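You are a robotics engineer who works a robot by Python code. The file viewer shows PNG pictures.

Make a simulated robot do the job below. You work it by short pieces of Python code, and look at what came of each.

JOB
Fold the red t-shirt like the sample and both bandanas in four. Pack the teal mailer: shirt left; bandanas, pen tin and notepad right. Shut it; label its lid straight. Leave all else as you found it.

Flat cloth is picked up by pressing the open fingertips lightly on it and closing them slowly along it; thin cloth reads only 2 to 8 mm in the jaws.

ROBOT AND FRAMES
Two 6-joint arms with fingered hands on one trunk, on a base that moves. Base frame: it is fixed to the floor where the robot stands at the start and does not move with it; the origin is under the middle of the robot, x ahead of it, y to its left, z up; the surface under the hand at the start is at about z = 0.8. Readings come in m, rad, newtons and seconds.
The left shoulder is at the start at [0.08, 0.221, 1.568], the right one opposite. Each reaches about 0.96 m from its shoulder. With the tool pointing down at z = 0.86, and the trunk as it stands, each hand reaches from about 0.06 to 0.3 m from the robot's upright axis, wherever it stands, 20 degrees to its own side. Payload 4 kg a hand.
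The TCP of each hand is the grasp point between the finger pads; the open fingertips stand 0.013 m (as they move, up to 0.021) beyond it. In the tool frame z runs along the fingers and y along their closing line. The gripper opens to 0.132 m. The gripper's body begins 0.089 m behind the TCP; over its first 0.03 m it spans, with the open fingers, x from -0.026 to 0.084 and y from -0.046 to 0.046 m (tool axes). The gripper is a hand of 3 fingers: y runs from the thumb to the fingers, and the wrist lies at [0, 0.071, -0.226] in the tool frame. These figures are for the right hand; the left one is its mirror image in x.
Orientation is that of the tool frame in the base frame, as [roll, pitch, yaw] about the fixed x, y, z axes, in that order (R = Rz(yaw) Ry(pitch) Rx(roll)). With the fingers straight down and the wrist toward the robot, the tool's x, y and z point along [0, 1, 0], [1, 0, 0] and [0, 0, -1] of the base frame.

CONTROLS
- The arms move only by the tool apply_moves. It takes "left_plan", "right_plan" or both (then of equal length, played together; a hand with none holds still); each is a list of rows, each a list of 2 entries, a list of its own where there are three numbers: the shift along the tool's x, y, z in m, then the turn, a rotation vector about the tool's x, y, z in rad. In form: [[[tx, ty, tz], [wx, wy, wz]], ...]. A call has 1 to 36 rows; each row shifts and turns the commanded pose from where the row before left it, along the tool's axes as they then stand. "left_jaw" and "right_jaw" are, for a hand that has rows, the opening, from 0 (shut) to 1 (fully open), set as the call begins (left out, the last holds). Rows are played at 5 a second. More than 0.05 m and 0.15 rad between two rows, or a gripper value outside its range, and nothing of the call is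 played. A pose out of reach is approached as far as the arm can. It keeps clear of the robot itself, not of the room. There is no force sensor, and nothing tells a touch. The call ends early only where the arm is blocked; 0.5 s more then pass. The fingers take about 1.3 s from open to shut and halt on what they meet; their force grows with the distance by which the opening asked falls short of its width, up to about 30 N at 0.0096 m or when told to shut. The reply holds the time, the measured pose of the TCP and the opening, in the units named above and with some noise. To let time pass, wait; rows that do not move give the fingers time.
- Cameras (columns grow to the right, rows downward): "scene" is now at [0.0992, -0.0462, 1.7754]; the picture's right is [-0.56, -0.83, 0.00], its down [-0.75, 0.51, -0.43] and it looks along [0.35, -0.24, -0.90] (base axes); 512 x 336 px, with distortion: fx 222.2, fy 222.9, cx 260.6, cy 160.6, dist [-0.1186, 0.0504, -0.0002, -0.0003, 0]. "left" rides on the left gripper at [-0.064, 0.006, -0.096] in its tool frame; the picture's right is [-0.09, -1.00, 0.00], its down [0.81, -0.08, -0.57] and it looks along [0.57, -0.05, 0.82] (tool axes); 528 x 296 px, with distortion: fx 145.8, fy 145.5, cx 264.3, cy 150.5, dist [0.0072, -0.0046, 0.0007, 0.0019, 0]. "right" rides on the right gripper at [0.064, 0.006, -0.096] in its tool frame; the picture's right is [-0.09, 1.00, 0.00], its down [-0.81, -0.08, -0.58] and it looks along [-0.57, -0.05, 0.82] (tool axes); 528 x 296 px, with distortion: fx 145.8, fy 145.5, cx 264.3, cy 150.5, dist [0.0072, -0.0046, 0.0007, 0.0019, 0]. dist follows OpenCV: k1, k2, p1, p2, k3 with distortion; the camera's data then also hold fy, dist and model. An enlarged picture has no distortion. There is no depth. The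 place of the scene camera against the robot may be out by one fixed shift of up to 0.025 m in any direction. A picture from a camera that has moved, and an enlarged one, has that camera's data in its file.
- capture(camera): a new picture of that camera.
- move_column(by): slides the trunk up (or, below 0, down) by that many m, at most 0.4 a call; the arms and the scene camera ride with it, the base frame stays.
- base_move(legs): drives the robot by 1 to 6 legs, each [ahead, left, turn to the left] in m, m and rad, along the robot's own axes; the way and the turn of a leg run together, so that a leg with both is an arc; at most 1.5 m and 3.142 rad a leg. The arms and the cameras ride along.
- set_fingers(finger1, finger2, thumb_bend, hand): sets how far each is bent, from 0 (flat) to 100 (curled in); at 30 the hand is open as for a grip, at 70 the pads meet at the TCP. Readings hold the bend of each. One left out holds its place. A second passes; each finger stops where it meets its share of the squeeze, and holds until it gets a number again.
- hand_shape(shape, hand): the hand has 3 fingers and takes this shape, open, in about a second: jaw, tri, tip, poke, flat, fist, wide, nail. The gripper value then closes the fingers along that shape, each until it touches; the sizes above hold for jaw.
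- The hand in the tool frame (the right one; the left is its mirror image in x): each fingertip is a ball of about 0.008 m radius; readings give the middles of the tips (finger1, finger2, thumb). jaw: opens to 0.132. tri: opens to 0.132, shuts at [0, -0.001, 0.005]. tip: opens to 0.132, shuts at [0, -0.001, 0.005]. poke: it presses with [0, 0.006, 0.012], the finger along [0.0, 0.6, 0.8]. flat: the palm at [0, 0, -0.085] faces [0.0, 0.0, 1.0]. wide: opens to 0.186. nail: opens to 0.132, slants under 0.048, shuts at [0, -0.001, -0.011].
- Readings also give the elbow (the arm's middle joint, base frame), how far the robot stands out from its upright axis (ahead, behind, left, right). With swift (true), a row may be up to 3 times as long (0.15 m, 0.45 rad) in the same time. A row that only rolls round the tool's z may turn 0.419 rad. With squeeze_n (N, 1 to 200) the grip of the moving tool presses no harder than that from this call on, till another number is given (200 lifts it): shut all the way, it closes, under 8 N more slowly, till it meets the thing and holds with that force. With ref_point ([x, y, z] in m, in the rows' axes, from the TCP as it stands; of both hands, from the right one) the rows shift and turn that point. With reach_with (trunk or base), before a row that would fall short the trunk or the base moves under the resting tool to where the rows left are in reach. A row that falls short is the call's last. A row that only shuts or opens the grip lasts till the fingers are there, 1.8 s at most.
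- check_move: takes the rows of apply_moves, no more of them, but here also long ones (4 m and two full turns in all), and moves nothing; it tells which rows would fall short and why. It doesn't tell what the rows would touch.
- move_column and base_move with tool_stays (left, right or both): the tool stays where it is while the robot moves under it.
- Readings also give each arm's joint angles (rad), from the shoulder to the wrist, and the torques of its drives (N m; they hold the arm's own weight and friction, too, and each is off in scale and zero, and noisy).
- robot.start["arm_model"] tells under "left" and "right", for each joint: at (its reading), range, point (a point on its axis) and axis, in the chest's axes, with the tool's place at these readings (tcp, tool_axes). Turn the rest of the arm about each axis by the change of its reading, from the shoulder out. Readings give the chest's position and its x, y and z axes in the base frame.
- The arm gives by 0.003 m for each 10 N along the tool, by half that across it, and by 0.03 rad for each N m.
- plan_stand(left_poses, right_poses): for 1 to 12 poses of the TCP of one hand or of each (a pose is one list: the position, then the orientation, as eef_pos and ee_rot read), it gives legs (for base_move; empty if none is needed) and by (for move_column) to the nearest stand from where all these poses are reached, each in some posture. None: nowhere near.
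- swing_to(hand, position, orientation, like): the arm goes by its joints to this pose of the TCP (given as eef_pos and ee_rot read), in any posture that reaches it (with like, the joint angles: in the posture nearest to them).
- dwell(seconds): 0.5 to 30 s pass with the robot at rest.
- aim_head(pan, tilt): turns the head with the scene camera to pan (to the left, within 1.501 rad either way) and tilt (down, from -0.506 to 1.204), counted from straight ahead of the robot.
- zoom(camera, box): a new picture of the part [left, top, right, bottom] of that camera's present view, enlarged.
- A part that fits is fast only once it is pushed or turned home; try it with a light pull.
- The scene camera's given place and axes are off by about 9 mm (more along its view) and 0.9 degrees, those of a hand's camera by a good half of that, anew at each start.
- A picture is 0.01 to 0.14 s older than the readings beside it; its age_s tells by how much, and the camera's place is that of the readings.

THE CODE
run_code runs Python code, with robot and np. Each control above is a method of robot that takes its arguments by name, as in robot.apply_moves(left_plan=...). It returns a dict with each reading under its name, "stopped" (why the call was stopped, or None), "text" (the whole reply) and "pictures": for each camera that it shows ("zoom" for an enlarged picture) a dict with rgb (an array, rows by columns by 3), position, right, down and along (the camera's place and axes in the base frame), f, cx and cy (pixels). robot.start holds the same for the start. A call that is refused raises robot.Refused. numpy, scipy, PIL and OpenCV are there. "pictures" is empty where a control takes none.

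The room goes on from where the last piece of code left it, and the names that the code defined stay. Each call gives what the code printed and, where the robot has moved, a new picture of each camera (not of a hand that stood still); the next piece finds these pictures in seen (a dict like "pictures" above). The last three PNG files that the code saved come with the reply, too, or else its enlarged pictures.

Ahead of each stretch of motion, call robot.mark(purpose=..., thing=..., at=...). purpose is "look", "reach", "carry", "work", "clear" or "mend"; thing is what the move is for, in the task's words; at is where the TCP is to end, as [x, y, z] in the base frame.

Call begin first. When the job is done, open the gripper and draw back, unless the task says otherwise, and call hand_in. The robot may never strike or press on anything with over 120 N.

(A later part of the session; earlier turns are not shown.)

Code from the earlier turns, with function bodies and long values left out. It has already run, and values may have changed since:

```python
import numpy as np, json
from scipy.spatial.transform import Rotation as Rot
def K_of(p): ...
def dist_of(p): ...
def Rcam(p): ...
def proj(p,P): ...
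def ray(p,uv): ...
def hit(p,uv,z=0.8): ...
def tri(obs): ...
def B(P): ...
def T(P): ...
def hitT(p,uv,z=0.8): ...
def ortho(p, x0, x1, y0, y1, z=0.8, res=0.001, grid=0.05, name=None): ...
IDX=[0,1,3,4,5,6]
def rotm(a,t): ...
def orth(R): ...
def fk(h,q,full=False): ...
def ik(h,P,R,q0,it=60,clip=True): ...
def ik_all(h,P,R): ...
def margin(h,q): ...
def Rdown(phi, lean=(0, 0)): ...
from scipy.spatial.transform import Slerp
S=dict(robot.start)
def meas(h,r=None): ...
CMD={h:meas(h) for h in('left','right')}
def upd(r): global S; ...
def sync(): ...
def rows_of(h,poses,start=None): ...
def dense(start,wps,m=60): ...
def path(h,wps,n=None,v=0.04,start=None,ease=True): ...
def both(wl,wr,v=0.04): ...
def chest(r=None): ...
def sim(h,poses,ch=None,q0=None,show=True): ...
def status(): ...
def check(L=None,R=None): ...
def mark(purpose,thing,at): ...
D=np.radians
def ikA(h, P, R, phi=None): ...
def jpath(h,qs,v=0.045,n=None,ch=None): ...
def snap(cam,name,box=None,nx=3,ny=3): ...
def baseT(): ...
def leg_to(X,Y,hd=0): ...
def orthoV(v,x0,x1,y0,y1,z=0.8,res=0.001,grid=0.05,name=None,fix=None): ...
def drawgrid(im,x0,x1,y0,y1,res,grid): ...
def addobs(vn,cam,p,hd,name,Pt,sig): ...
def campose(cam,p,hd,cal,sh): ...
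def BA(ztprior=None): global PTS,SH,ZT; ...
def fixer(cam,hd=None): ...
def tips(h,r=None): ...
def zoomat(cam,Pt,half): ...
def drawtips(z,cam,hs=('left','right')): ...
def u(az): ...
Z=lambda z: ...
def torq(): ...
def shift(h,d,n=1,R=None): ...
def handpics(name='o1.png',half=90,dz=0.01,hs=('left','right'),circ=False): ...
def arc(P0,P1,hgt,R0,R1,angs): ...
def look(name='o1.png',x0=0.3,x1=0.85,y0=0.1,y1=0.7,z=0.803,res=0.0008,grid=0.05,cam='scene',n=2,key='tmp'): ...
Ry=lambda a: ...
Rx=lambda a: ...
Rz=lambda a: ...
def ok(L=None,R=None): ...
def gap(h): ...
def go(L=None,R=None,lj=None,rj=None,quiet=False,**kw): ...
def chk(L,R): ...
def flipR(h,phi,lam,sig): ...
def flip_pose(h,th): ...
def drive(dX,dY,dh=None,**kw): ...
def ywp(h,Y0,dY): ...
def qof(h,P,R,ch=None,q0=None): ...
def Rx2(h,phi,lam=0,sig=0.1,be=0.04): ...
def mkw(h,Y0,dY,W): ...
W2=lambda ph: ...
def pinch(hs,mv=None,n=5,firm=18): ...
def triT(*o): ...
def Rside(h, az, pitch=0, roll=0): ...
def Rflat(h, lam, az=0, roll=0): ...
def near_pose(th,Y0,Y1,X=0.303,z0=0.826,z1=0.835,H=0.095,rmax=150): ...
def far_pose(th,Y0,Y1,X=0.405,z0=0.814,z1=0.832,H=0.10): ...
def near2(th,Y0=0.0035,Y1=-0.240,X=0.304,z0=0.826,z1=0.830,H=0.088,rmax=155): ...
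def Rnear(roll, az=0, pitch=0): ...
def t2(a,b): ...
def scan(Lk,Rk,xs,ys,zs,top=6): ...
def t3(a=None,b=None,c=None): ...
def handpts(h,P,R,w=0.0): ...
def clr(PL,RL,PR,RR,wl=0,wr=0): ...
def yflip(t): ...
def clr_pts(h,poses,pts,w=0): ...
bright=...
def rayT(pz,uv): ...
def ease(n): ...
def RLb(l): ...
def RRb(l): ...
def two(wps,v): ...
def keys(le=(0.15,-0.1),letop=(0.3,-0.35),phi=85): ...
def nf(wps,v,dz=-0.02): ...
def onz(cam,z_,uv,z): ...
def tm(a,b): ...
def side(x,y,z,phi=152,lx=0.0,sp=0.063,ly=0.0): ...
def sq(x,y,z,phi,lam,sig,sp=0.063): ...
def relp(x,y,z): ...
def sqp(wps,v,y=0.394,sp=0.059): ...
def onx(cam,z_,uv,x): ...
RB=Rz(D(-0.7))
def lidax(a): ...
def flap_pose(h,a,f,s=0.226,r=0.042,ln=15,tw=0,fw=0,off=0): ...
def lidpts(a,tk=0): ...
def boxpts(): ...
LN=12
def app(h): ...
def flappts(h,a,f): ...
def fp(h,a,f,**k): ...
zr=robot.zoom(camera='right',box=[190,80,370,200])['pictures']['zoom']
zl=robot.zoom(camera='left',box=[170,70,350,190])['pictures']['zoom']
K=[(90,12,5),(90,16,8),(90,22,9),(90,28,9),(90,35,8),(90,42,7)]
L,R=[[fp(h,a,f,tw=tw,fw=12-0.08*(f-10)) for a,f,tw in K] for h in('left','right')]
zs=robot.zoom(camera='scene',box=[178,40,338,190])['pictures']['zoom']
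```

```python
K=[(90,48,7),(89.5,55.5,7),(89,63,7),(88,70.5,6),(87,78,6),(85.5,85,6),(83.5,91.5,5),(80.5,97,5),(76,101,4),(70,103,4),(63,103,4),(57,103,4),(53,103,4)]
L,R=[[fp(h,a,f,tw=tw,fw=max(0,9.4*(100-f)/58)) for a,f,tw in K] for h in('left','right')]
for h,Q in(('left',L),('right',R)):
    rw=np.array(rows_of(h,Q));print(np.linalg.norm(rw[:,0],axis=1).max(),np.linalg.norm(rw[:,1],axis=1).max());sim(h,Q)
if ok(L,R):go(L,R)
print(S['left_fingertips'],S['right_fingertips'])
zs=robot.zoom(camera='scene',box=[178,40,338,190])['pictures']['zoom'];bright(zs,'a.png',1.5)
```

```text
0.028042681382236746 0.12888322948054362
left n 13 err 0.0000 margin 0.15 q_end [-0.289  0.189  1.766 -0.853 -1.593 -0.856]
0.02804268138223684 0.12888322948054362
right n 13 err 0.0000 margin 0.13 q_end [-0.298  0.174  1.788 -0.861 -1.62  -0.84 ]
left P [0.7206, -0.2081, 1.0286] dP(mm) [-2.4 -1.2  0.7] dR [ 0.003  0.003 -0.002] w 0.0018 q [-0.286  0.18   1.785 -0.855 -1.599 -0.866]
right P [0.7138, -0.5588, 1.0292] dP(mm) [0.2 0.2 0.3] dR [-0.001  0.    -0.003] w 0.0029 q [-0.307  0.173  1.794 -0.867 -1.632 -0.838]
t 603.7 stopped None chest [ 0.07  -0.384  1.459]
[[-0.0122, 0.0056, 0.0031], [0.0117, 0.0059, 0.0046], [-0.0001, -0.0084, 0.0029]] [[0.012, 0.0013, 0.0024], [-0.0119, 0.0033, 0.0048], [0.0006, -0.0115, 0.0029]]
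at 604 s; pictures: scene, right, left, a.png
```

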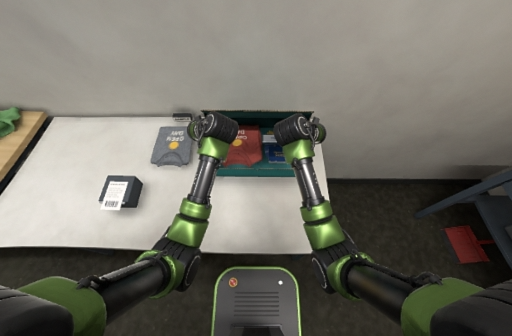

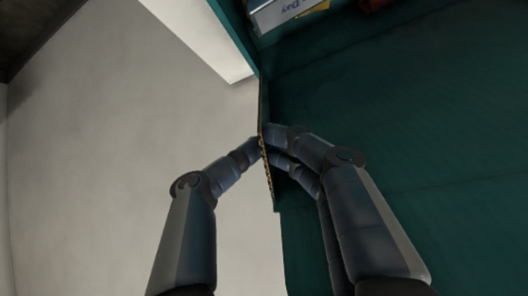

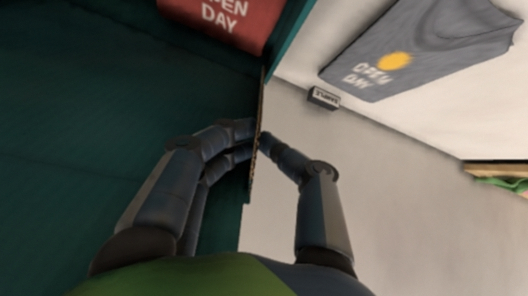

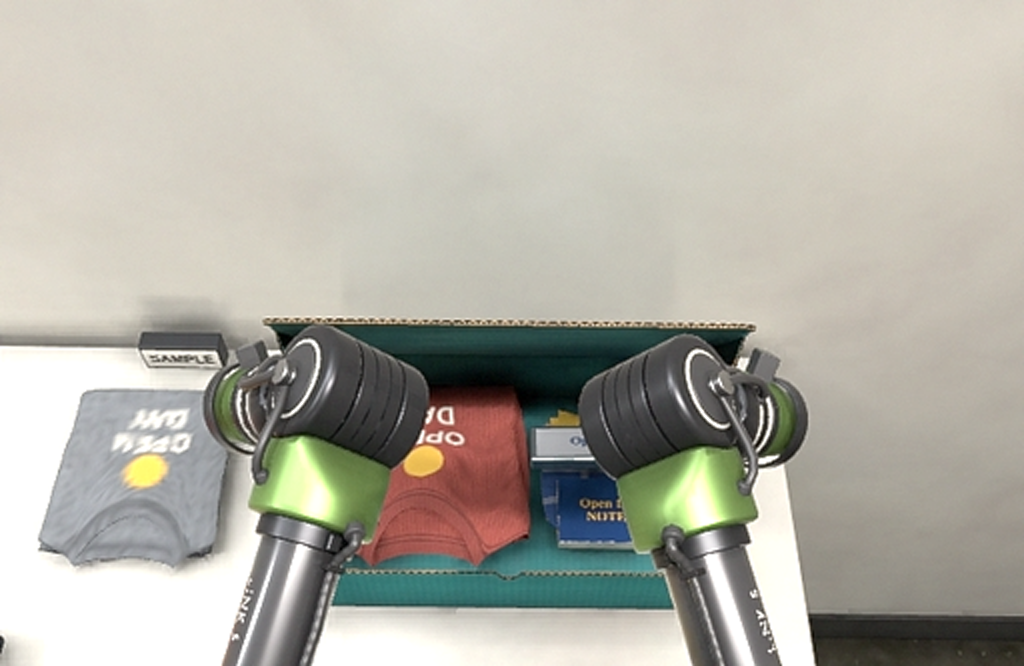

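```python
zr=robot.zoom(camera='right',box=[200,20,340,140])['pictures']['zoom'];bright(zr,'b.png',2.5)
zl=robot.zoom(camera='left',box=[200,20,340,140])['pictures']['zoom'];bright(zl,'c.png',3.0)
print(onz('scene',zs,(508/2,573/2),0.872))
```

```text
[ 0.621 -0.385  0.872]
at 604 s; pictures: b.png, c.png
```

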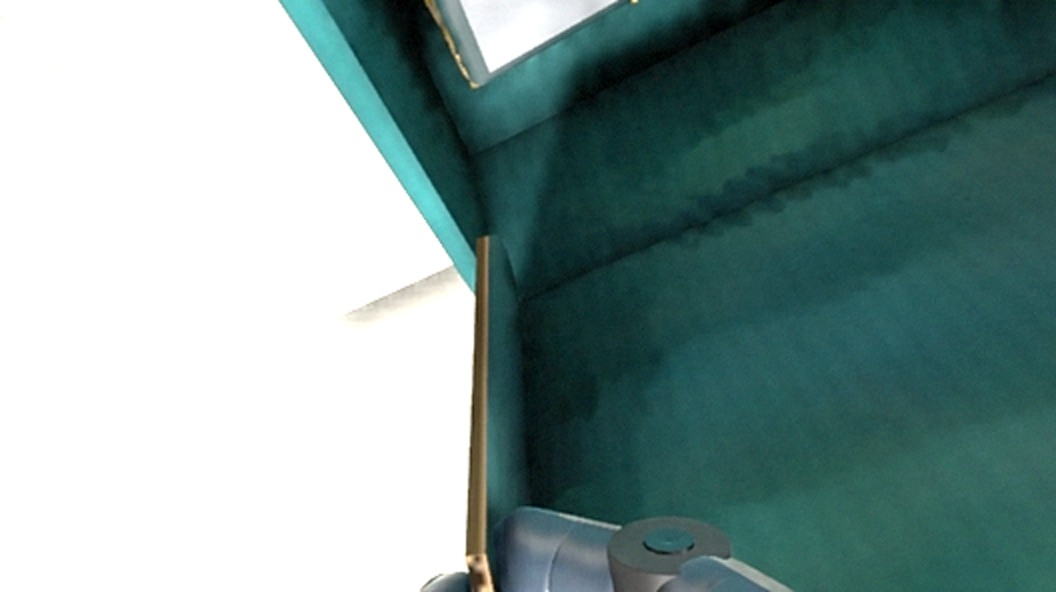

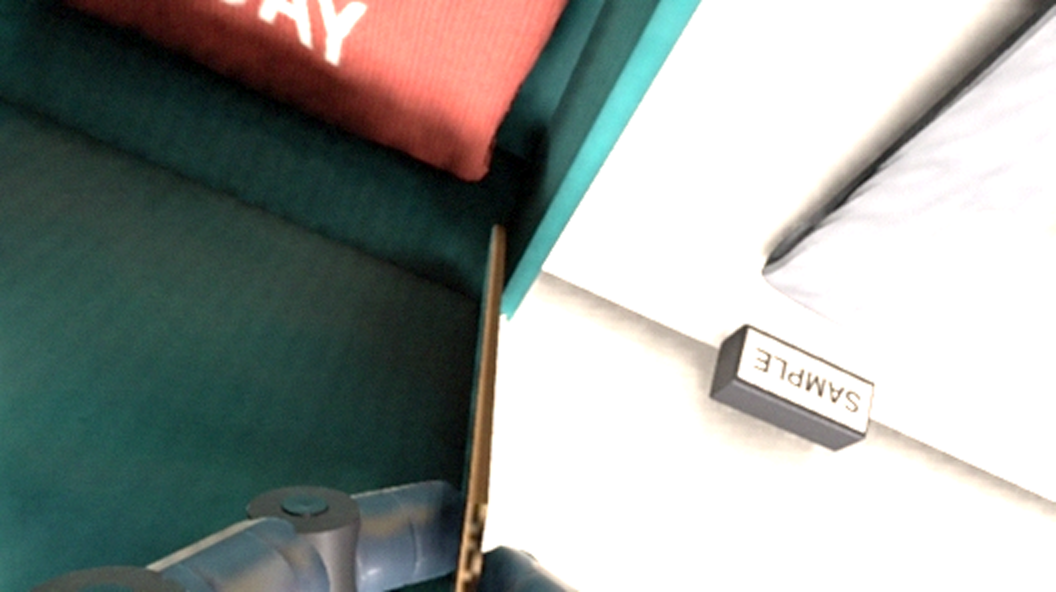

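```python
OB=np.array([0.8855,-0.387,0.872]);bx_=boxpts();oL=RB@np.array([0,1.,0])
def LP(a,s,r,o):
    e,n=lidax(a);return OB+s*e+r*n+o*oL
def cgrip(a,s=0.2,r=0.033,o=0.166,yaw=65,pit=12):
    e,n=lidax(a)
    z0=-np.cos(D(yaw))*e-np.sin(D(yaw))*oL;y0=-n
    z=np.cos(D(pit))*z0-np.sin(D(pit))*y0;y=np.cos(D(pit))*y0+np.sin(D(pit))*z0
    return LP(a,s,r,o)-0.005*z,np.array([np.cross(y,z),y,z]).T
q=sim('left',[fp('left',a,96) for a in (50,45,40,35)])[-1]
for a0 in (35,):
  for yaw in (45,55,65,75):
    for pit in (5,15):
        P,R=cgrip(a0,yaw=yaw,pit=pit)
        K=path('left',[(P,R)],start=fp('left',35,96));qq=sim('left',K,q0=q,show=False)
        p_,r_=handpts('left',P,R,0.095)
        sweep=np.vstack([lidpts(a0,t)[np.arange(38*35)%35>=27] for t in range(0,120,10)])
        print(yaw,pit,np.round(P,3),np.round(qq[-1][IDX],2),'m %.2f'%min(margin('left',k) for k in qq),'box',clr_pts('left',[(P,R)],bx_,0.095),'tuck',clr_pts('left',[(P,R)],sweep,0.07),'thumb',np.round(p_[24],3),'f',np.round(p_[0],3),np.round(p_[12],3))
```

```text
left n 4 err 0.0000 margin 0.61 q_end [-0.33  -0.084  1.705 -1.146 -1.151 -0.434]
45 5 [ 0.702 -0.215  0.962] [ 0.21  0.31  1.41  0.52 -1.8  -0.74] m 0.21 box 0.032 tuck -0.009 thumb [ 0.67  -0.215  0.916] f [ 0.746 -0.214  0.998] [ 0.732 -0.231  1.008]
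45 15 [ 0.703 -0.215  0.963] [ 0.17  0.39  1.34  0.41 -1.94 -0.72] m 0.07 box 0.04 tuck -0.013 thumb [ 0.666 -0.208  0.922] f [ 0.751 -0.221  0.993] [ 0.737 -0.238  1.003]
55 5 [ 0.703 -0.215  0.962] [ 0.25  0.4   1.23  0.59 -1.83 -0.92] m 0.17 box 0.029 tuck 0.011 thumb [ 0.671 -0.214  0.916] f [ 0.747 -0.216  0.998] [ 0.731 -0.23   1.009]
55 15 [ 0.703 -0.215  0.962] [ 0.2   0.47  1.17  0.46 -1.94 -0.91] m 0.07 box 0.037 tuck 0.007 thumb [ 0.667 -0.207  0.92 ] f [ 0.75  -0.224  0.993] [ 0.734 -0.238  1.005]
65 5 [ 0.703 -0.214  0.961] [ 0.27  0.51  0.99  0.64 -1.85 -1.12] m 0.16 box 0.027 tuck 0.028 thumb [ 0.671 -0.214  0.916] f [ 0.747 -0.219  0.998] [ 0.729 -0.229  1.01 ]
65 15 [ 0.704 -0.214  0.962] [ 0.22  0.58  0.95  0.49 -1.93 -1.12] m 0.08 box 0.034 tuck 0.023 thumb [ 0.669 -0.205  0.919] f [ 0.749 -0.227  0.994] [ 0.731 -0.237  1.006]
75 5 [ 0.704 -0.214  0.961] [ 0.27  0.69  0.62  0.64 -1.82 -1.36] m 0.18 box 0.025 tuck 0.03 thumb [ 0.672 -0.214  0.915] f [ 0.747 -0.221  0.998] [ 0.728 -0.227  1.011]
75 15 [ 0.705 -0.214  0.961] [ 0.23  0.75  0.59  0.49 -1.86 -1.35] m 0.11 box 0.031 tuck 0.027 thumb [ 0.671 -0.204  0.918] f [ 0.748 -0.23   0.995] [ 0.729 -0.236  1.008]
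at 604 s; pictures: none, as the robot has not moved
```

```python
A0=35
def slerpR(Ra,Rb,t):return Slerp([0,1],Rot.from_matrix([Ra,Rb]))(t).as_matrix()
def obst(a,tk=0,f=92):return np.vstack([lidpts(a,tk),flappts('left',a,f),flappts('right',a,f)])
ob=obst(A0)
P0,R0=flap_pose('left',A0,95,ln=LN);Pc,Rc_=cgrip(A0,r=0.026,o=0.166,yaw=58,pit=2)
La=path('left',[(LP(A0,0.272,0.048,0.181),R0),(LP(A0,0.279,0.048,0.225),slerpR(R0,Rc_,0.12))],start=(P0,R0),ease=False,v=0.03)
Lb=path('left',[(LP(A0,0.268,0.036,0.262),slerpR(R0,Rc_,0.55)),(Pc-0.062*Rc_[:,2],slerpR(R0,Rc_,0.97)),(Pc,Rc_)],start=La[-1])
qq=sim('left',La+Lb,q0=q);print(len(La),len(Lb))
print([clr_pts('left',[k],ob,0.016) for k in La])
print([clr_pts('left',[k],ob,min(0.10,0.016+0.02*(i+1))) for i,k in enumerate(Lb)],clr_pts('left',Lb,bx_,0.1))
# right hand: L shape
OL=0.05;WL=0.045;DL=WL+0.017
def lpose(a,tk,lam,t=0.042,off=0.0095,o=OL):
    e,n=lidax(a);d=np.cos(D(tk))*e+np.sin(D(tk))*n;m=np.sin(D(tk))*e-np.cos(D(tk))*n
    F=OB+0.263*e+o*oL+t*d+off*m
    R=RB@Rdown(D(180),(D(lam),0))
    P=F-R@np.array([0,DL/2,0.005]);Th=F-R@np.array([0,DL,0])
    return P,R,(Th-OB)@(-n),(Th-OB)@e
qr=sim('right',[fp('right',a,96) for a in (50,45,40,35)])[-1]
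for a,tk,lam in [(35,0,5),(35,20,5),(35,40,8),(35,60,12),(35,80,17),(35,100,21),(35,110,22),(35,116,22),(25,108,32),(13,106,43),(9,100,44)]:
    P,R,th,s=lpose(a,tk,lam);print(a,tk,lam,np.round(P,3),'thumb above lid %.4f s %.3f'%(th,s),np.round(qof('right',P,R),2))
```

```text
left n 20 err 0.0000 margin 0.08 q_end [ 0.263  0.416  1.171  0.652 -1.816 -0.976]
6 14
[np.float64(0.004), np.float64(0.017), np.float64(0.019), np.float64(0.017), np.float64(0.02), np.float64(0.02)]
[np.float64(0.014), np.float64(0.009), np.float64(0.01), np.float64(0.006), np.float64(0.01), np.float64(0.018), np.float64(0.023), np.float64(0.027), np.float64(0.029), np.float64(0.03), np.float64(0.03), np.float64(0.029), np.float64(0.007), np.float64(0.012)] 0.031
right n 4 err 0.0000 margin 0.58 q_end [-0.345 -0.099  1.723 -1.151 -1.185 -0.418]
35 0 5 [ 0.672 -0.334  1.062] thumb above lid 0.0494 s 0.258 [-0.55  0.46  1.65 -0.39 -1.42 -2.66]
35 20 5 [ 0.663 -0.334  1.051] thumb above lid 0.0344 s 0.258 [-0.56  0.43  1.66 -0.4  -1.4  -2.64]
35 40 8 [ 0.658 -0.334  1.038] thumb above lid 0.0226 s 0.256 [-0.58  0.37  1.69 -0.44 -1.34 -2.61]
35 60 12 [ 0.658 -0.334  1.025] thumb above lid 0.0137 s 0.250 [-0.6   0.32  1.7  -0.49 -1.25 -2.57]
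35 80 17 [ 0.662 -0.334  1.014] thumb above lid 0.0091 s 0.241 [-0.62  0.28  1.7  -0.57 -1.15 -2.51]
35 100 21 [ 0.671 -0.334  1.005] thumb above lid 0.0084 s 0.230 [-0.62  0.26  1.67 -0.63 -1.06 -2.45]
35 110 22 [ 0.678 -0.334  1.001] thumb above lid 0.0093 s 0.224 [-0.62  0.26  1.65 -0.65 -1.03 -2.43]
35 116 22 [ 0.682 -0.335  0.999] thumb above lid 0.0101 s 0.219 [-0.61  0.27  1.63 -0.65 -1.02 -2.43]
25 108 32 [ 0.657 -0.334  0.963] thumb above lid 0.0091 s 0.225 [-0.69  0.13  1.63 -0.95 -0.85 -2.14]
13 106 43 [ 0.642 -0.334  0.914] thumb above lid 0.0084 s 0.226 [-0.75  0.05  1.46 -1.45 -0.76 -1.62]
9 100 44 [ 0.636 -0.334  0.896] thumb above lid 0.0065 s 0.228 [-0.77  0.05  1.4  -1.54 -0.77 -1.51]
at 604 s; pictures: none, as the robot has not moved
```

```python
OFF={'left':np.array([0.0035,0.002,0]),'right':np.array([-0.001,0.001,0.001])}
K=[(50,103,4),(45,102,3),(40,100,2),(36.5,97,1),(35,95,0)]
L,R=[[fp(h,a,f,tw=tw) for a,f,tw in K] for h in('left','right')]
if ok(L,R):go(L,R)
print(S['left_fingertips'],S['right_fingertips'])
zs=robot.zoom(camera='scene',box=[178,70,338,190])['pictures']['zoom'];bright(zs,'a.png',1.5)
```

```text
left P [0.6806, -0.2019, 0.9686] dP(mm) [-1.5 -0.8  1.2] dR [ 0.004 -0.001  0.002] w 0.0017 q [-0.33  -0.099  1.726 -1.157 -1.147 -0.443]
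right P [0.673, -0.565, 0.9689] dP(mm) [-0.1 -0.2  0.5] dR [-0.002  0.002 -0.007] w 0.0029 q [-0.356 -0.106  1.735 -1.164 -1.196 -0.426]
t 605.3 stopped None chest [ 0.07  -0.384  1.459]
[[-0.0117, 0.0056, 0.0045], [0.0129, 0.0052, 0.0045], [-0.0001, -0.0084, 0.0029]] [[0.012, 0.0013, 0.0024], [-0.0123, 0.0037, 0.0048], [0.0006, -0.0115, 0.0029]]
at 605 s; pictures: scene, right, left, a.png
```

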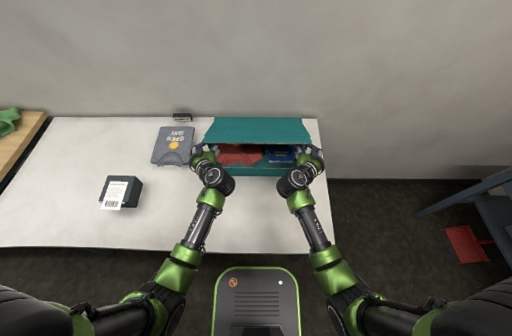

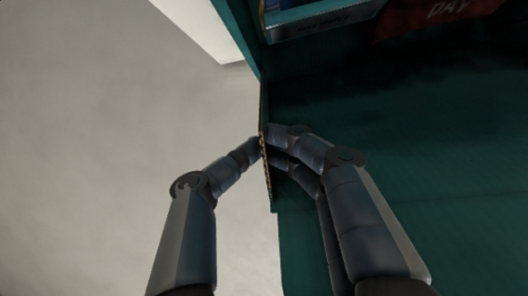

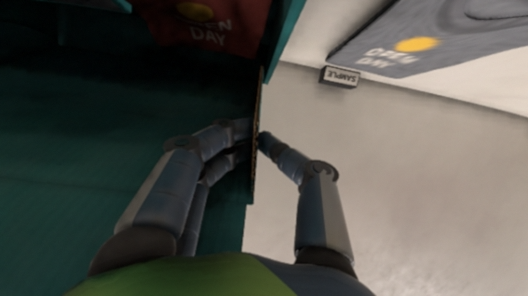

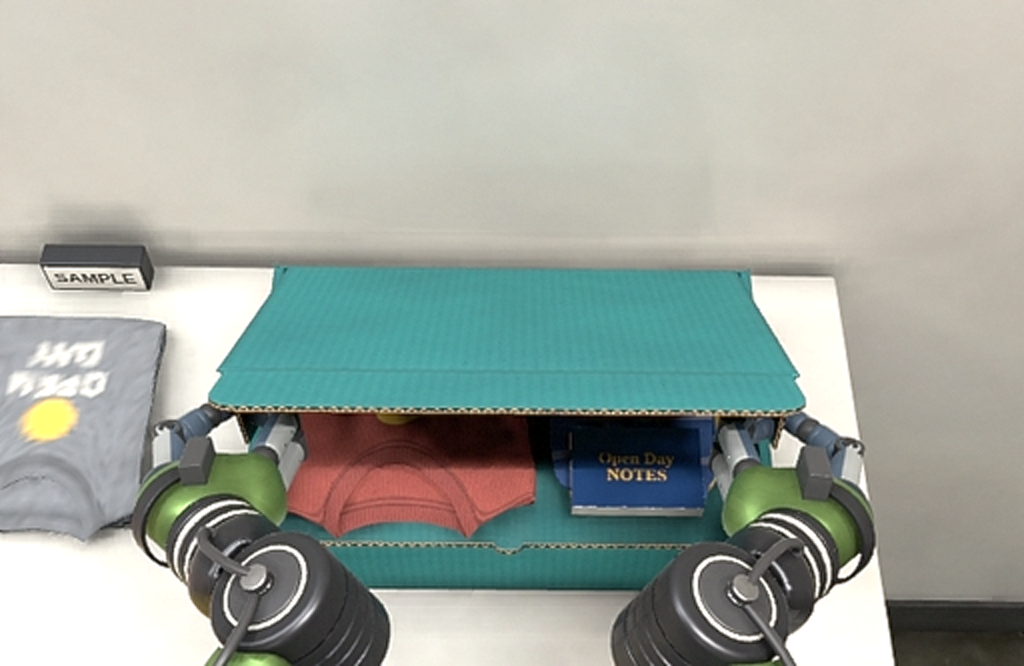

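```python
La=path('left',[(LP(A0,0.272,0.048,0.183),R0),(LP(A0,0.281,0.048,0.228),slerpR(R0,Rc_,0.12))],ease=False,v=0.03)
Lb=path('left',[(LP(A0,0.270,0.036,0.266),slerpR(R0,Rc_,0.55)),(Pc-0.066*Rc_[:,2],slerpR(R0,Rc_,0.97)),(Pc-0.04*Rc_[:,2],Rc_)],start=La[-1])
sim('left',La+Lb)
if ok(L=La+Lb):
    mark('reach','mailer lid',Pc)
    go(L=shift('left',[0,0,0],1),lj=0.016/0.132,quiet=True)
    go(L=La,quiet=True)
    go(L=Lb,lj=0.10/0.132)
zs=robot.zoom(camera='scene',box=[178,70,338,190])['pictures']['zoom'];bright(zs,'a.png',1.5)
```

```text
left n 19 err 0.0000 margin 0.08 q_end [ 0.333  0.397  1.238  0.647 -1.898 -1.004]
left P [0.6864, -0.1818, 0.9792] dP(mm) [-4.3 -1.3 -1.2] dR [0.002 0.005 0.   ] w 0.1002 q [ 0.34   0.372  1.286  0.649 -1.918 -0.995]
right P [0.6715, -0.5639, 0.9713] dP(mm) [-1.7  0.9  2.9] dR [-0.003 -0.002 -0.001] w 0.0031 q [-0.36  -0.112  1.744 -1.168 -1.194 -0.428]
t 611.7 stopped None chest [ 0.072 -0.385  1.459]
at 612 s; pictures: scene, left, a.png
```

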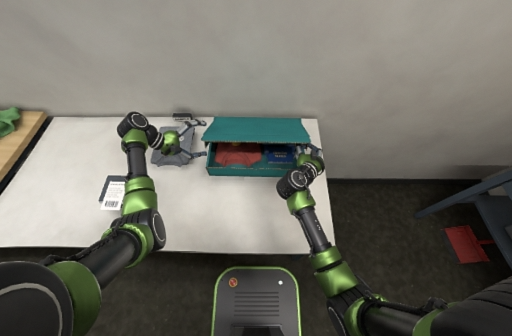

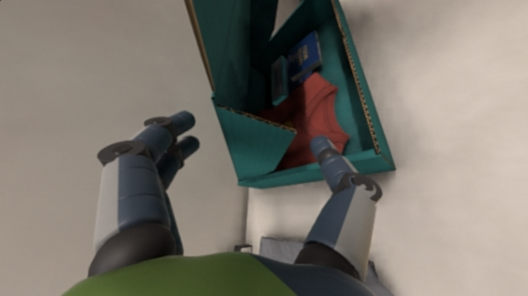

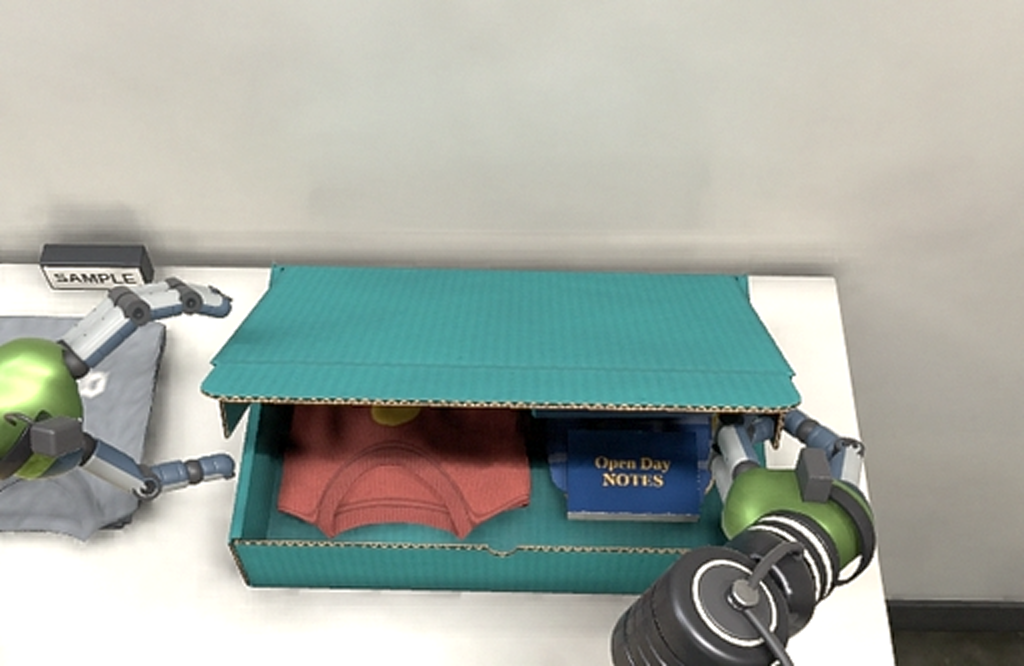

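```python
zl=robot.zoom(camera='left',box=[160,40,420,210])['pictures']['zoom'];bright(zl,'c.png',2.5)
zs=robot.zoom(camera='scene',box=[185,108,265,180])['pictures']['zoom'];bright(zs,'a.png',1.5)
```

```text
at 612 s; pictures: c.png, a.png
```

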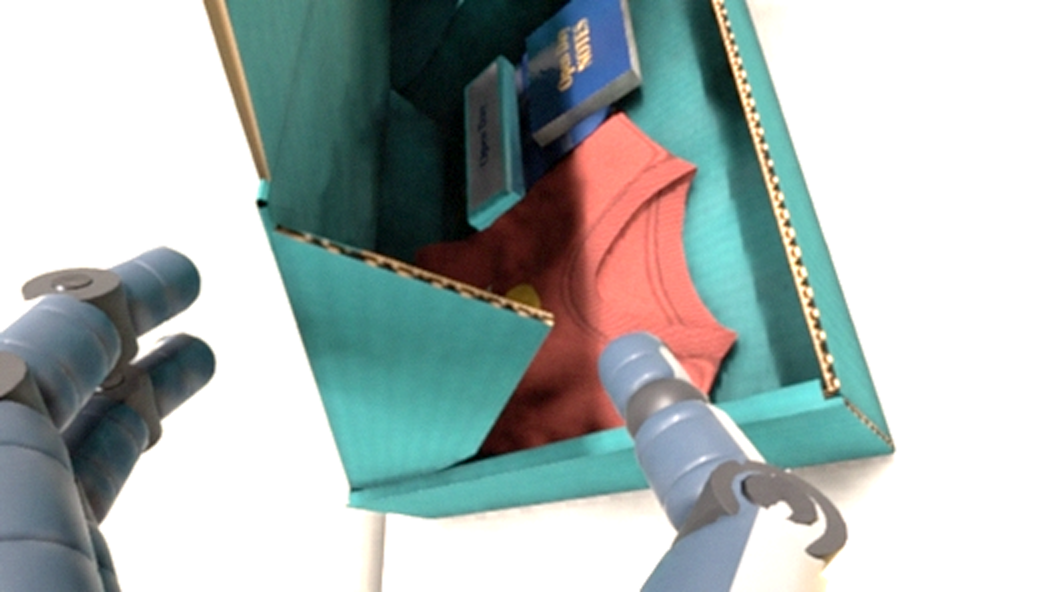

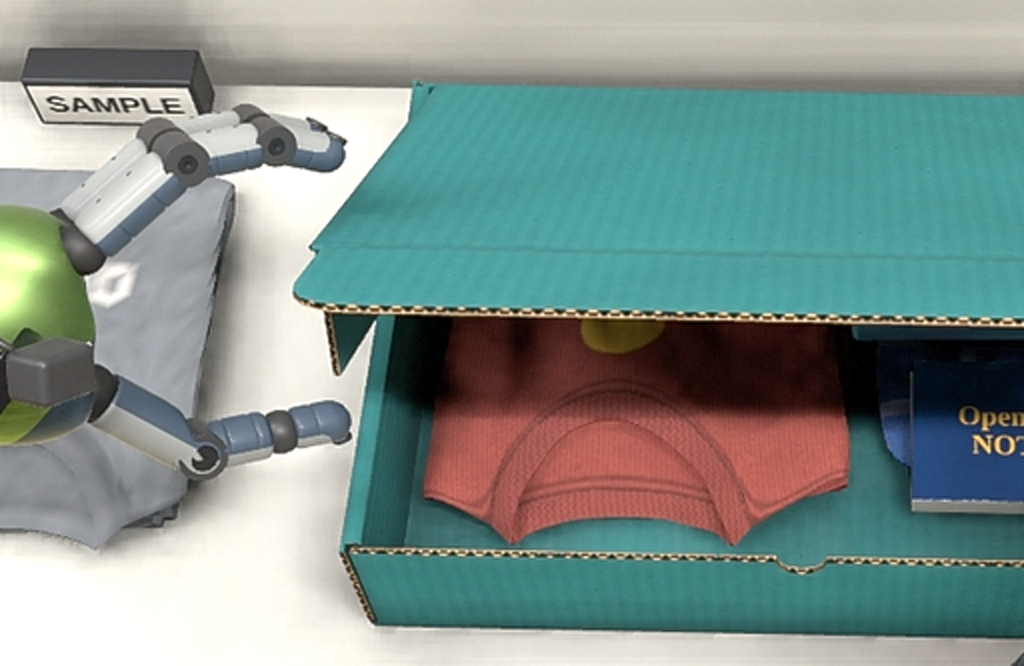

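```python
def inlid(P,a=A0):
    e,n=lidax(a);d=P-OB;return np.round([d@e,d@n,d@oL],4)
for nm,a_,c_ in [('flapcorner',(337,373),(551,321)),('lidcorner',(310,249),(258,204)),('FLtop',(343,548),(840,394)),('FLbot',(375,624),(892,450)),('BLtop',(413,81),(350,506))]:
    P=t3(a_,None,c_);print('   ',nm,inlid(P))
print(onz('scene',zs,(800/2,562/2),0.872));print([inlid(p) for p in tips('left')])
```

```text
[ 0.664 -0.192  0.953] [array([0. , 0.4]), array([-0.6,  0.1])]
    flapcorner [0.23  0.062 0.193]
[ 0.675 -0.194  1.023] [array([-0.4, -0.6]), array([ 1.4, -0.6])]
    lidcorner [ 0.261 -0.002  0.191]
[ 0.625 -0.183  0.874] [array([-0.2,  0.4]), array([-0.8, -0.2])]
    FLtop [0.217 0.149 0.201]
[ 0.626 -0.182  0.798] [array([ 0.1, -0.1]), array([0.3, 0.1])]
    FLbot [0.172 0.211 0.201]
[ 0.891 -0.185  0.87 ] [array([0.7, 0.8]), array([-0.6,  0.5])]
    BLtop [-0.004 -0.     0.202]
[ 0.621 -0.381  0.872]
[array([ 0.234, -0.03 ,  0.19 ]), array([ 0.213, -0.03 ,  0.202]), array([0.226, 0.088, 0.201])]
at 612 s; pictures: none, as the robot has not moved
```

```python
e_,n_=lidax(A0)
d=-0.035*e_-0.005*n_-0.025*oL
go(L=path('left',[(CMD['left'][0]+d,Rc_)],n=3),quiet=True)
print([inlid(p) for p in tips('left')])
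go(L=shift('left',[0,0,0],1),lj=0,squeeze_n=14)
print([inlid(p) for p in tips('left')])
zs=robot.zoom(camera='scene',box=[178,70,338,190])['pictures']['zoom'];bright(zs,'a.png',1.5)
zl=robot.zoom(camera='left',box=[160,40,420,210])['pictures']['zoom'];bright(zl,'c.png',2.0)
```

```text
[array([ 0.197, -0.036,  0.164]), array([ 0.176, -0.035,  0.176]), array([0.189, 0.082, 0.175])]
left P [0.7195, -0.2086, 0.9637] dP(mm) [-2.4 -2.7 -0.7] dR [0.003 0.003 0.002] w 0.057 q [ 0.274  0.447  1.122  0.646 -1.805 -0.997]
right P [0.6716, -0.5638, 0.9711] dP(mm) [-1.6  1.   2.7] dR [-0.006 -0.    -0.   ] w 0.0032 q [-0.36  -0.112  1.742 -1.168 -1.194 -0.428]
t 615.4 stopped None chest [ 0.072 -0.384  1.459]
[array([ 0.197, -0.011,  0.165]), array([ 0.177, -0.011,  0.178]), array([0.189, 0.065, 0.175])]
at 615 s; pictures: scene, left, a.png, c.png
```

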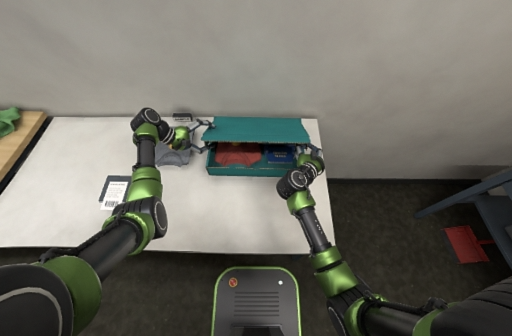

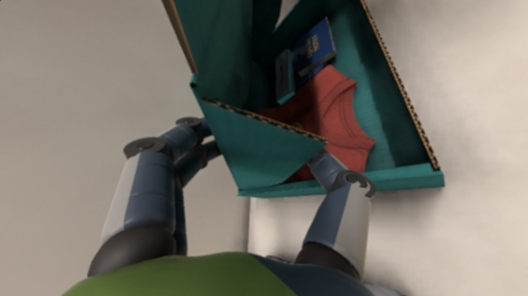

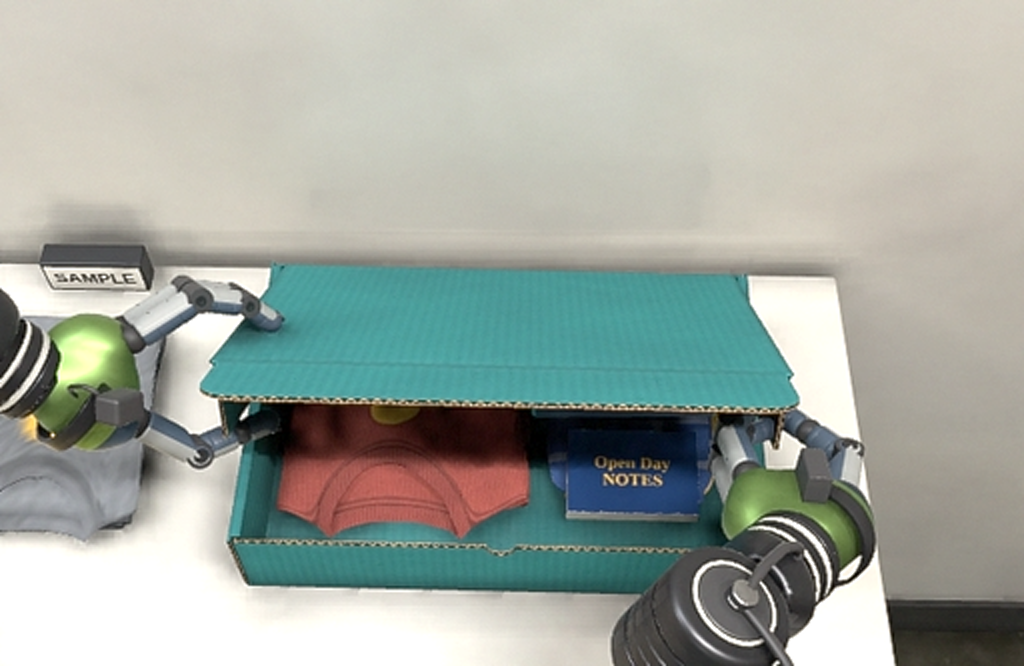

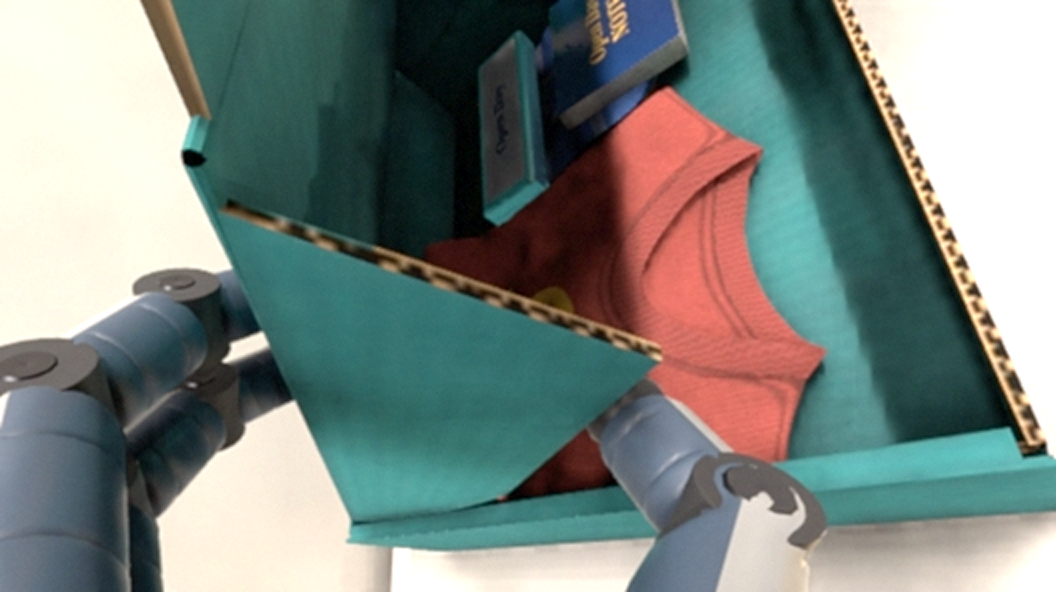

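```python
OB=np.array([0.886,-0.384,0.872]);RB=Rz(D(-0.8));oL=RB@np.array([0,1.,0]);bx_=boxpts();A0=35.3;ob=obst(A0)
P0r,R0r=CMD['right'];print(inlid(meas('right')[0],A0))
Pe,Re=lpose(A0,0,5,off=0.017)[:2]
Ra=path('right',[(LP(A0,0.272,0.046,-0.181),R0r)],n=2,ease=False)
Rb_=path('right',[(LP(A0,0.335,0.04,-0.16),slerpR(R0r,Re,0.15)),(LP(A0,0.375,-0.005,-0.09),slerpR(R0r,Re,0.5)),(LP(A0,0.345,-0.058,0.0),slerpR(R0r,Re,0.88)),(Pe+np.array([0,0,0.018]),Re),(Pe,Re)],start=Ra[-1])
qq=sim('right',Ra+Rb_);print(len(Rb_))
print([float(clr_pts('right',[k],ob,0.016)) for k in Ra],[float(clr_pts('right',[k],ob,0.045)) for k in Rb_])
PL,RL=meas('left');print(clr(PL,RL,Pe,Re,0.057,0.045))
print(np.round(qq[::2][:,IDX],2))
```

```text
[ 0.23   0.042 -0.183]
right n 18 err 0.0000 margin 0.25 q_end [-0.557  0.478  1.637 -0.394 -1.427 -2.656]
16
[0.004, 0.018] [0.021, 0.023, 0.02, 0.009, 0.006, 0.012, 0.02, 0.026, 0.032, 0.038, 0.042, 0.038, 0.035, 0.029, 0.022, 0.007]
(np.float64(0.111), 12, 24)
[[-0.37 -0.15  1.8  -1.16 -1.21 -0.45]
 [-0.41 -0.23  1.95 -1.14 -1.25 -0.54]
 [-0.45 -0.31  2.16 -1.07 -1.23 -0.89]
 [-0.45 -0.26  2.26 -0.93 -1.23 -1.29]
 [-0.47 -0.17  2.31 -0.79 -1.29 -1.67]
 [-0.49 -0.04  2.3  -0.66 -1.38 -2.01]
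 [-0.5   0.13  2.2  -0.54 -1.47 -2.31]
 [-0.52  0.32  2.02 -0.45 -1.54 -2.54]
 [-0.56  0.5   1.66 -0.39 -1.47 -2.67]]
at 615 s; pictures: none, as the robot has not moved
```

```python
Rb_=path('right',[(LP(A0,0.342,0.045,-0.16),slerpR(R0r,Re,0.13)),(LP(A0,0.383,-0.005,-0.09),slerpR(R0r,Re,0.5)),(LP(A0,0.345,-0.058,0.0),slerpR(R0r,Re,0.88)),(Pe+np.array([0,0,0.018]),Re),(Pe,Re)],start=Ra[-1])
print([float(clr_pts('right',[k],ob,0.045)) for k in Rb_])
Rf=[lpose(A0,tk,lam)[:2] for tk,lam in [(2,5),(14,5),(28,6),(42,8),(56,11)]]
if ok(R=Ra+Rb_+Rf):
    mark('reach','mailer lid tuck flap',Pe)
    go(R=shift('right',[0,0,0],1),rj=0.016/0.132,quiet=True)
    go(R=Ra,quiet=True)
    go(R=Rb_,rj=WL/0.132,quiet=True)
    print([inlid(p,A0) for p in tips('right')])
    mark('work','mailer lid tuck flap',lpose(A0,112,22)[0])
    go(R=Rf)
    print([inlid(p,A0) for p in tips('right')],[inlid(p,A0) for p in tips('left')])
zs=robot.zoom(camera='scene',box=[178,70,338,190])['pictures']['zoom'];bright(zs,'a.png',1.5)
zl=robot.capture(camera='left')['pictures']['left'];bright(zl,'c.png',2.0)
```

```text
[0.022, 0.027, 0.023, 0.015, 0.015, 0.021, 0.028, 0.033, 0.036, 0.04, 0.045, 0.039, 0.035, 0.029, 0.022, 0.007]
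[array([ 0.304, -0.019,  0.037]), array([ 0.303, -0.019,  0.062]), array([ 0.257, -0.06 ,  0.049])]
left P [0.7196, -0.2079, 0.9623] dP(mm) [-2.3 -2.  -2.1] dR [-0.014 -0.023  0.007] w 0.0543 q [ 0.279  0.436  1.121  0.665 -1.78  -1.018]
right P [0.6606, -0.3287, 1.0359] dP(mm) [1.7 2.2 7.1] dR [ 0.008  0.004 -0.001] w 0.0432 q [-0.607  0.347  1.712 -0.483 -1.306 -2.576]
t 623.6 stopped None chest [ 0.073 -0.384  1.459]
[array([0.296, 0.02 , 0.04 ]), array([0.296, 0.02 , 0.064]), array([ 0.255, -0.023,  0.052])] [array([ 0.198, -0.003,  0.163]), array([ 0.177, -0.006,  0.176]), array([0.188, 0.065, 0.171])]
at 624 s; pictures: scene, right, a.png, c.png
```

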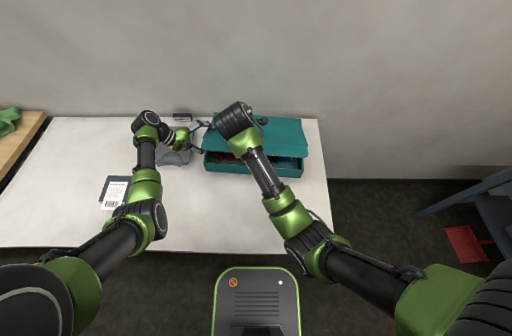

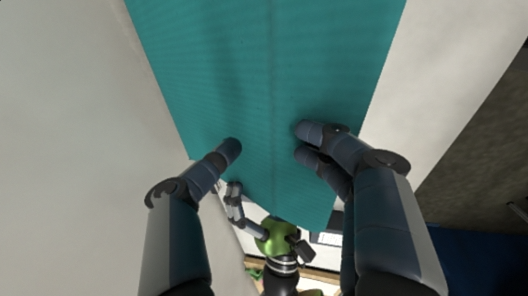

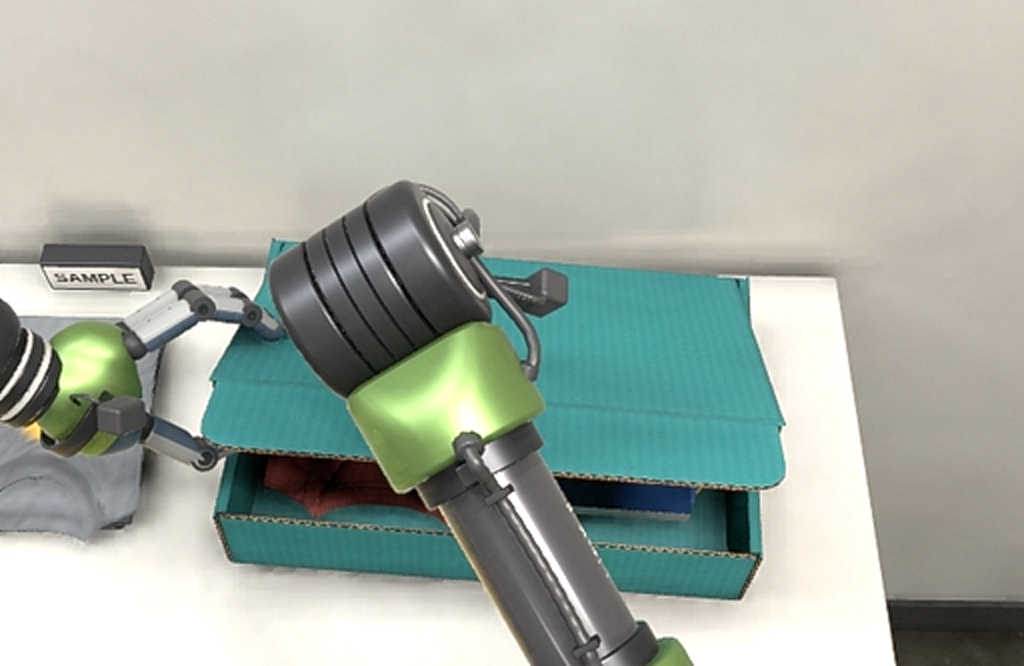

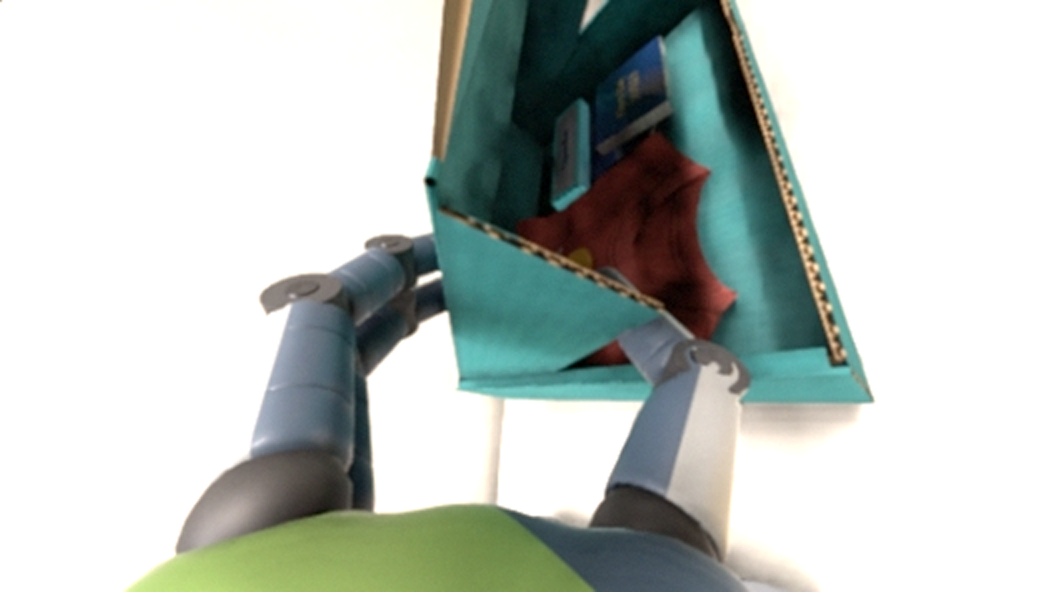

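```python
zr=robot.capture(camera='right')['pictures']['right'];bright(zr,'b.png',1.2)
pts={}
for nm,a_,c_ in [('lidcornerL',(210,380),(430,180)),('FLtop',(216,516),(848,364)),('FLbot',(231,560),(873,401)),('BLtop',(272,239),(459,384))]:
    print(nm,end=' ');pts[nm]=t3(a_,None,c_)
print(onz('scene',zs,(762/2,555/2),0.872),onz('scene',zs,(743/2,599/2),0.799))
print(S['right_joint torques'],S['left_joint torques'],S['right_fingertips'],S['left_fingertips'])
```

```text
lidcornerL [ 0.669 -0.192  1.013] [array([-0., -0.]), array([ 0.2, -0.1])]
FLtop [ 0.636 -0.175  0.892] [array([-0.1,  0. ]), array([-0.2, -0.1])]
FLbot [ 0.637 -0.171  0.82 ] [array([-0.3,  0.2]), array([-0.7, -0.5])]
BLtop [ 0.897 -0.19   0.892] [array([1.4, 1.2]), array([-1.1,  1.1])]
[ 0.618 -0.572  0.872] [ 0.617 -0.57   0.799]
[-0.37, 7.33, -1.13, 2.21, 0.17, -0.46, -0.01] [2.33, 31.31, 0.07, 8.92, 1.69, -0.4, -0.13] [[0.0125, 0.0281, 0.0044], [-0.0121, 0.0281, 0.0041], [0.0003, -0.0312, 0.0041]] [[-0.0117, 0.0266, 0.0048], [0.0123, 0.0296, 0.005], [-0.0004, -0.0414, 0.0039]]
at 624 s; pictures: b.png
```

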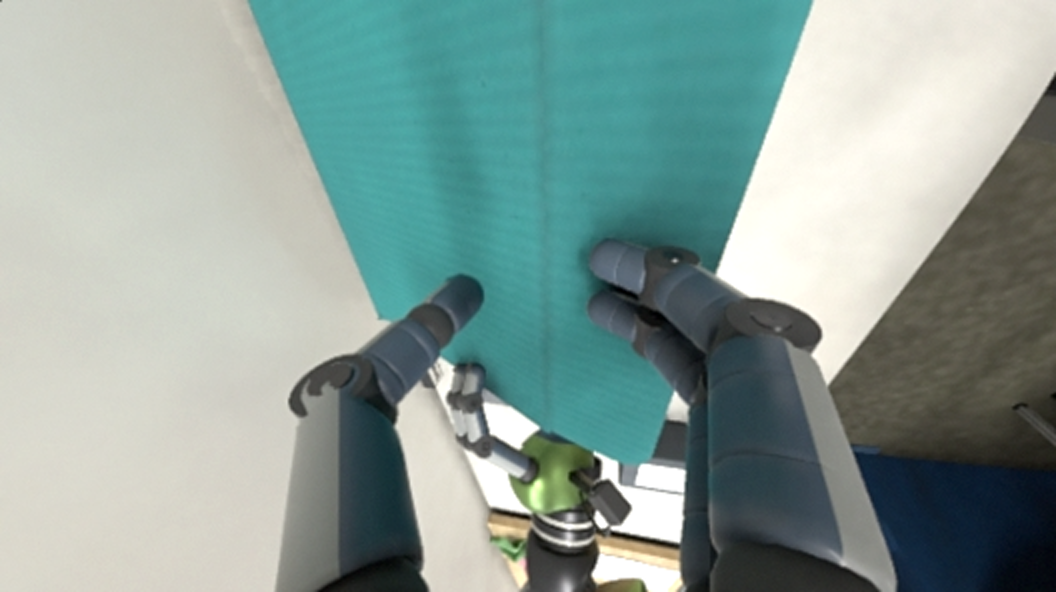

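```python
Ph,Rh=lpose(A0,0,5,t=0.055,off=0.028,o=0.145)[:2]
R=path('right',[(CMD['right'][0]+np.array([0.004,0.0,0.02]),lpose(A0,28,7)[1]),lpose(A0,0,5,t=0.045,off=0.02,o=0.06)[:2],(Ph,Rh)],v=0.018)
PL,RL=meas('left');print(len(R),clr(PL,RL,Ph,Rh,0.057,0.045))
if ok(R=R):
    mark('mend','mailer lid tuck flap',Ph)
    go(R=R)
print([inlid(p,A0) for p in tips('left')])
print(S['right_joint torques'],S['left_joint torques'])
zs=robot.zoom(camera='scene',box=[178,70,338,190])['pictures']['zoom'];bright(zs,'a.png',1.5)
zl=robot.capture(camera='left')['pictures']['left'];bright(zl,'c.png',2.0)
```

```text
11 (np.float64(0.053), 39, 12)
left P [0.7196, -0.2061, 0.9649] dP(mm) [-2.3 -0.2  0.5] dR [-0.013 -0.008  0.013] w 0.0528 q [ 0.279  0.436  1.129  0.663 -1.796 -0.998]
right P [0.6763, -0.2361, 1.0865] dP(mm) [ 1.1 -0.1  0.2] dR [-0.006 -0.001 -0.003] w 0.0444 q [-0.709  0.628  1.438 -0.496 -1.438 -2.515]
t 626.4 stopped None chest [ 0.073 -0.382  1.458]
[array([ 0.199, -0.006,  0.165]), array([ 0.178, -0.008,  0.178]), array([0.189, 0.061, 0.172])]
[-0.47, 19.59, -0.93, 8.08, -0.44, 0.5, 0.08] [0.12, 21.99, -0.29, 5.1, 0.25, -0.5, -0.34]
at 626 s; pictures: scene, right, a.png, c.png
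```

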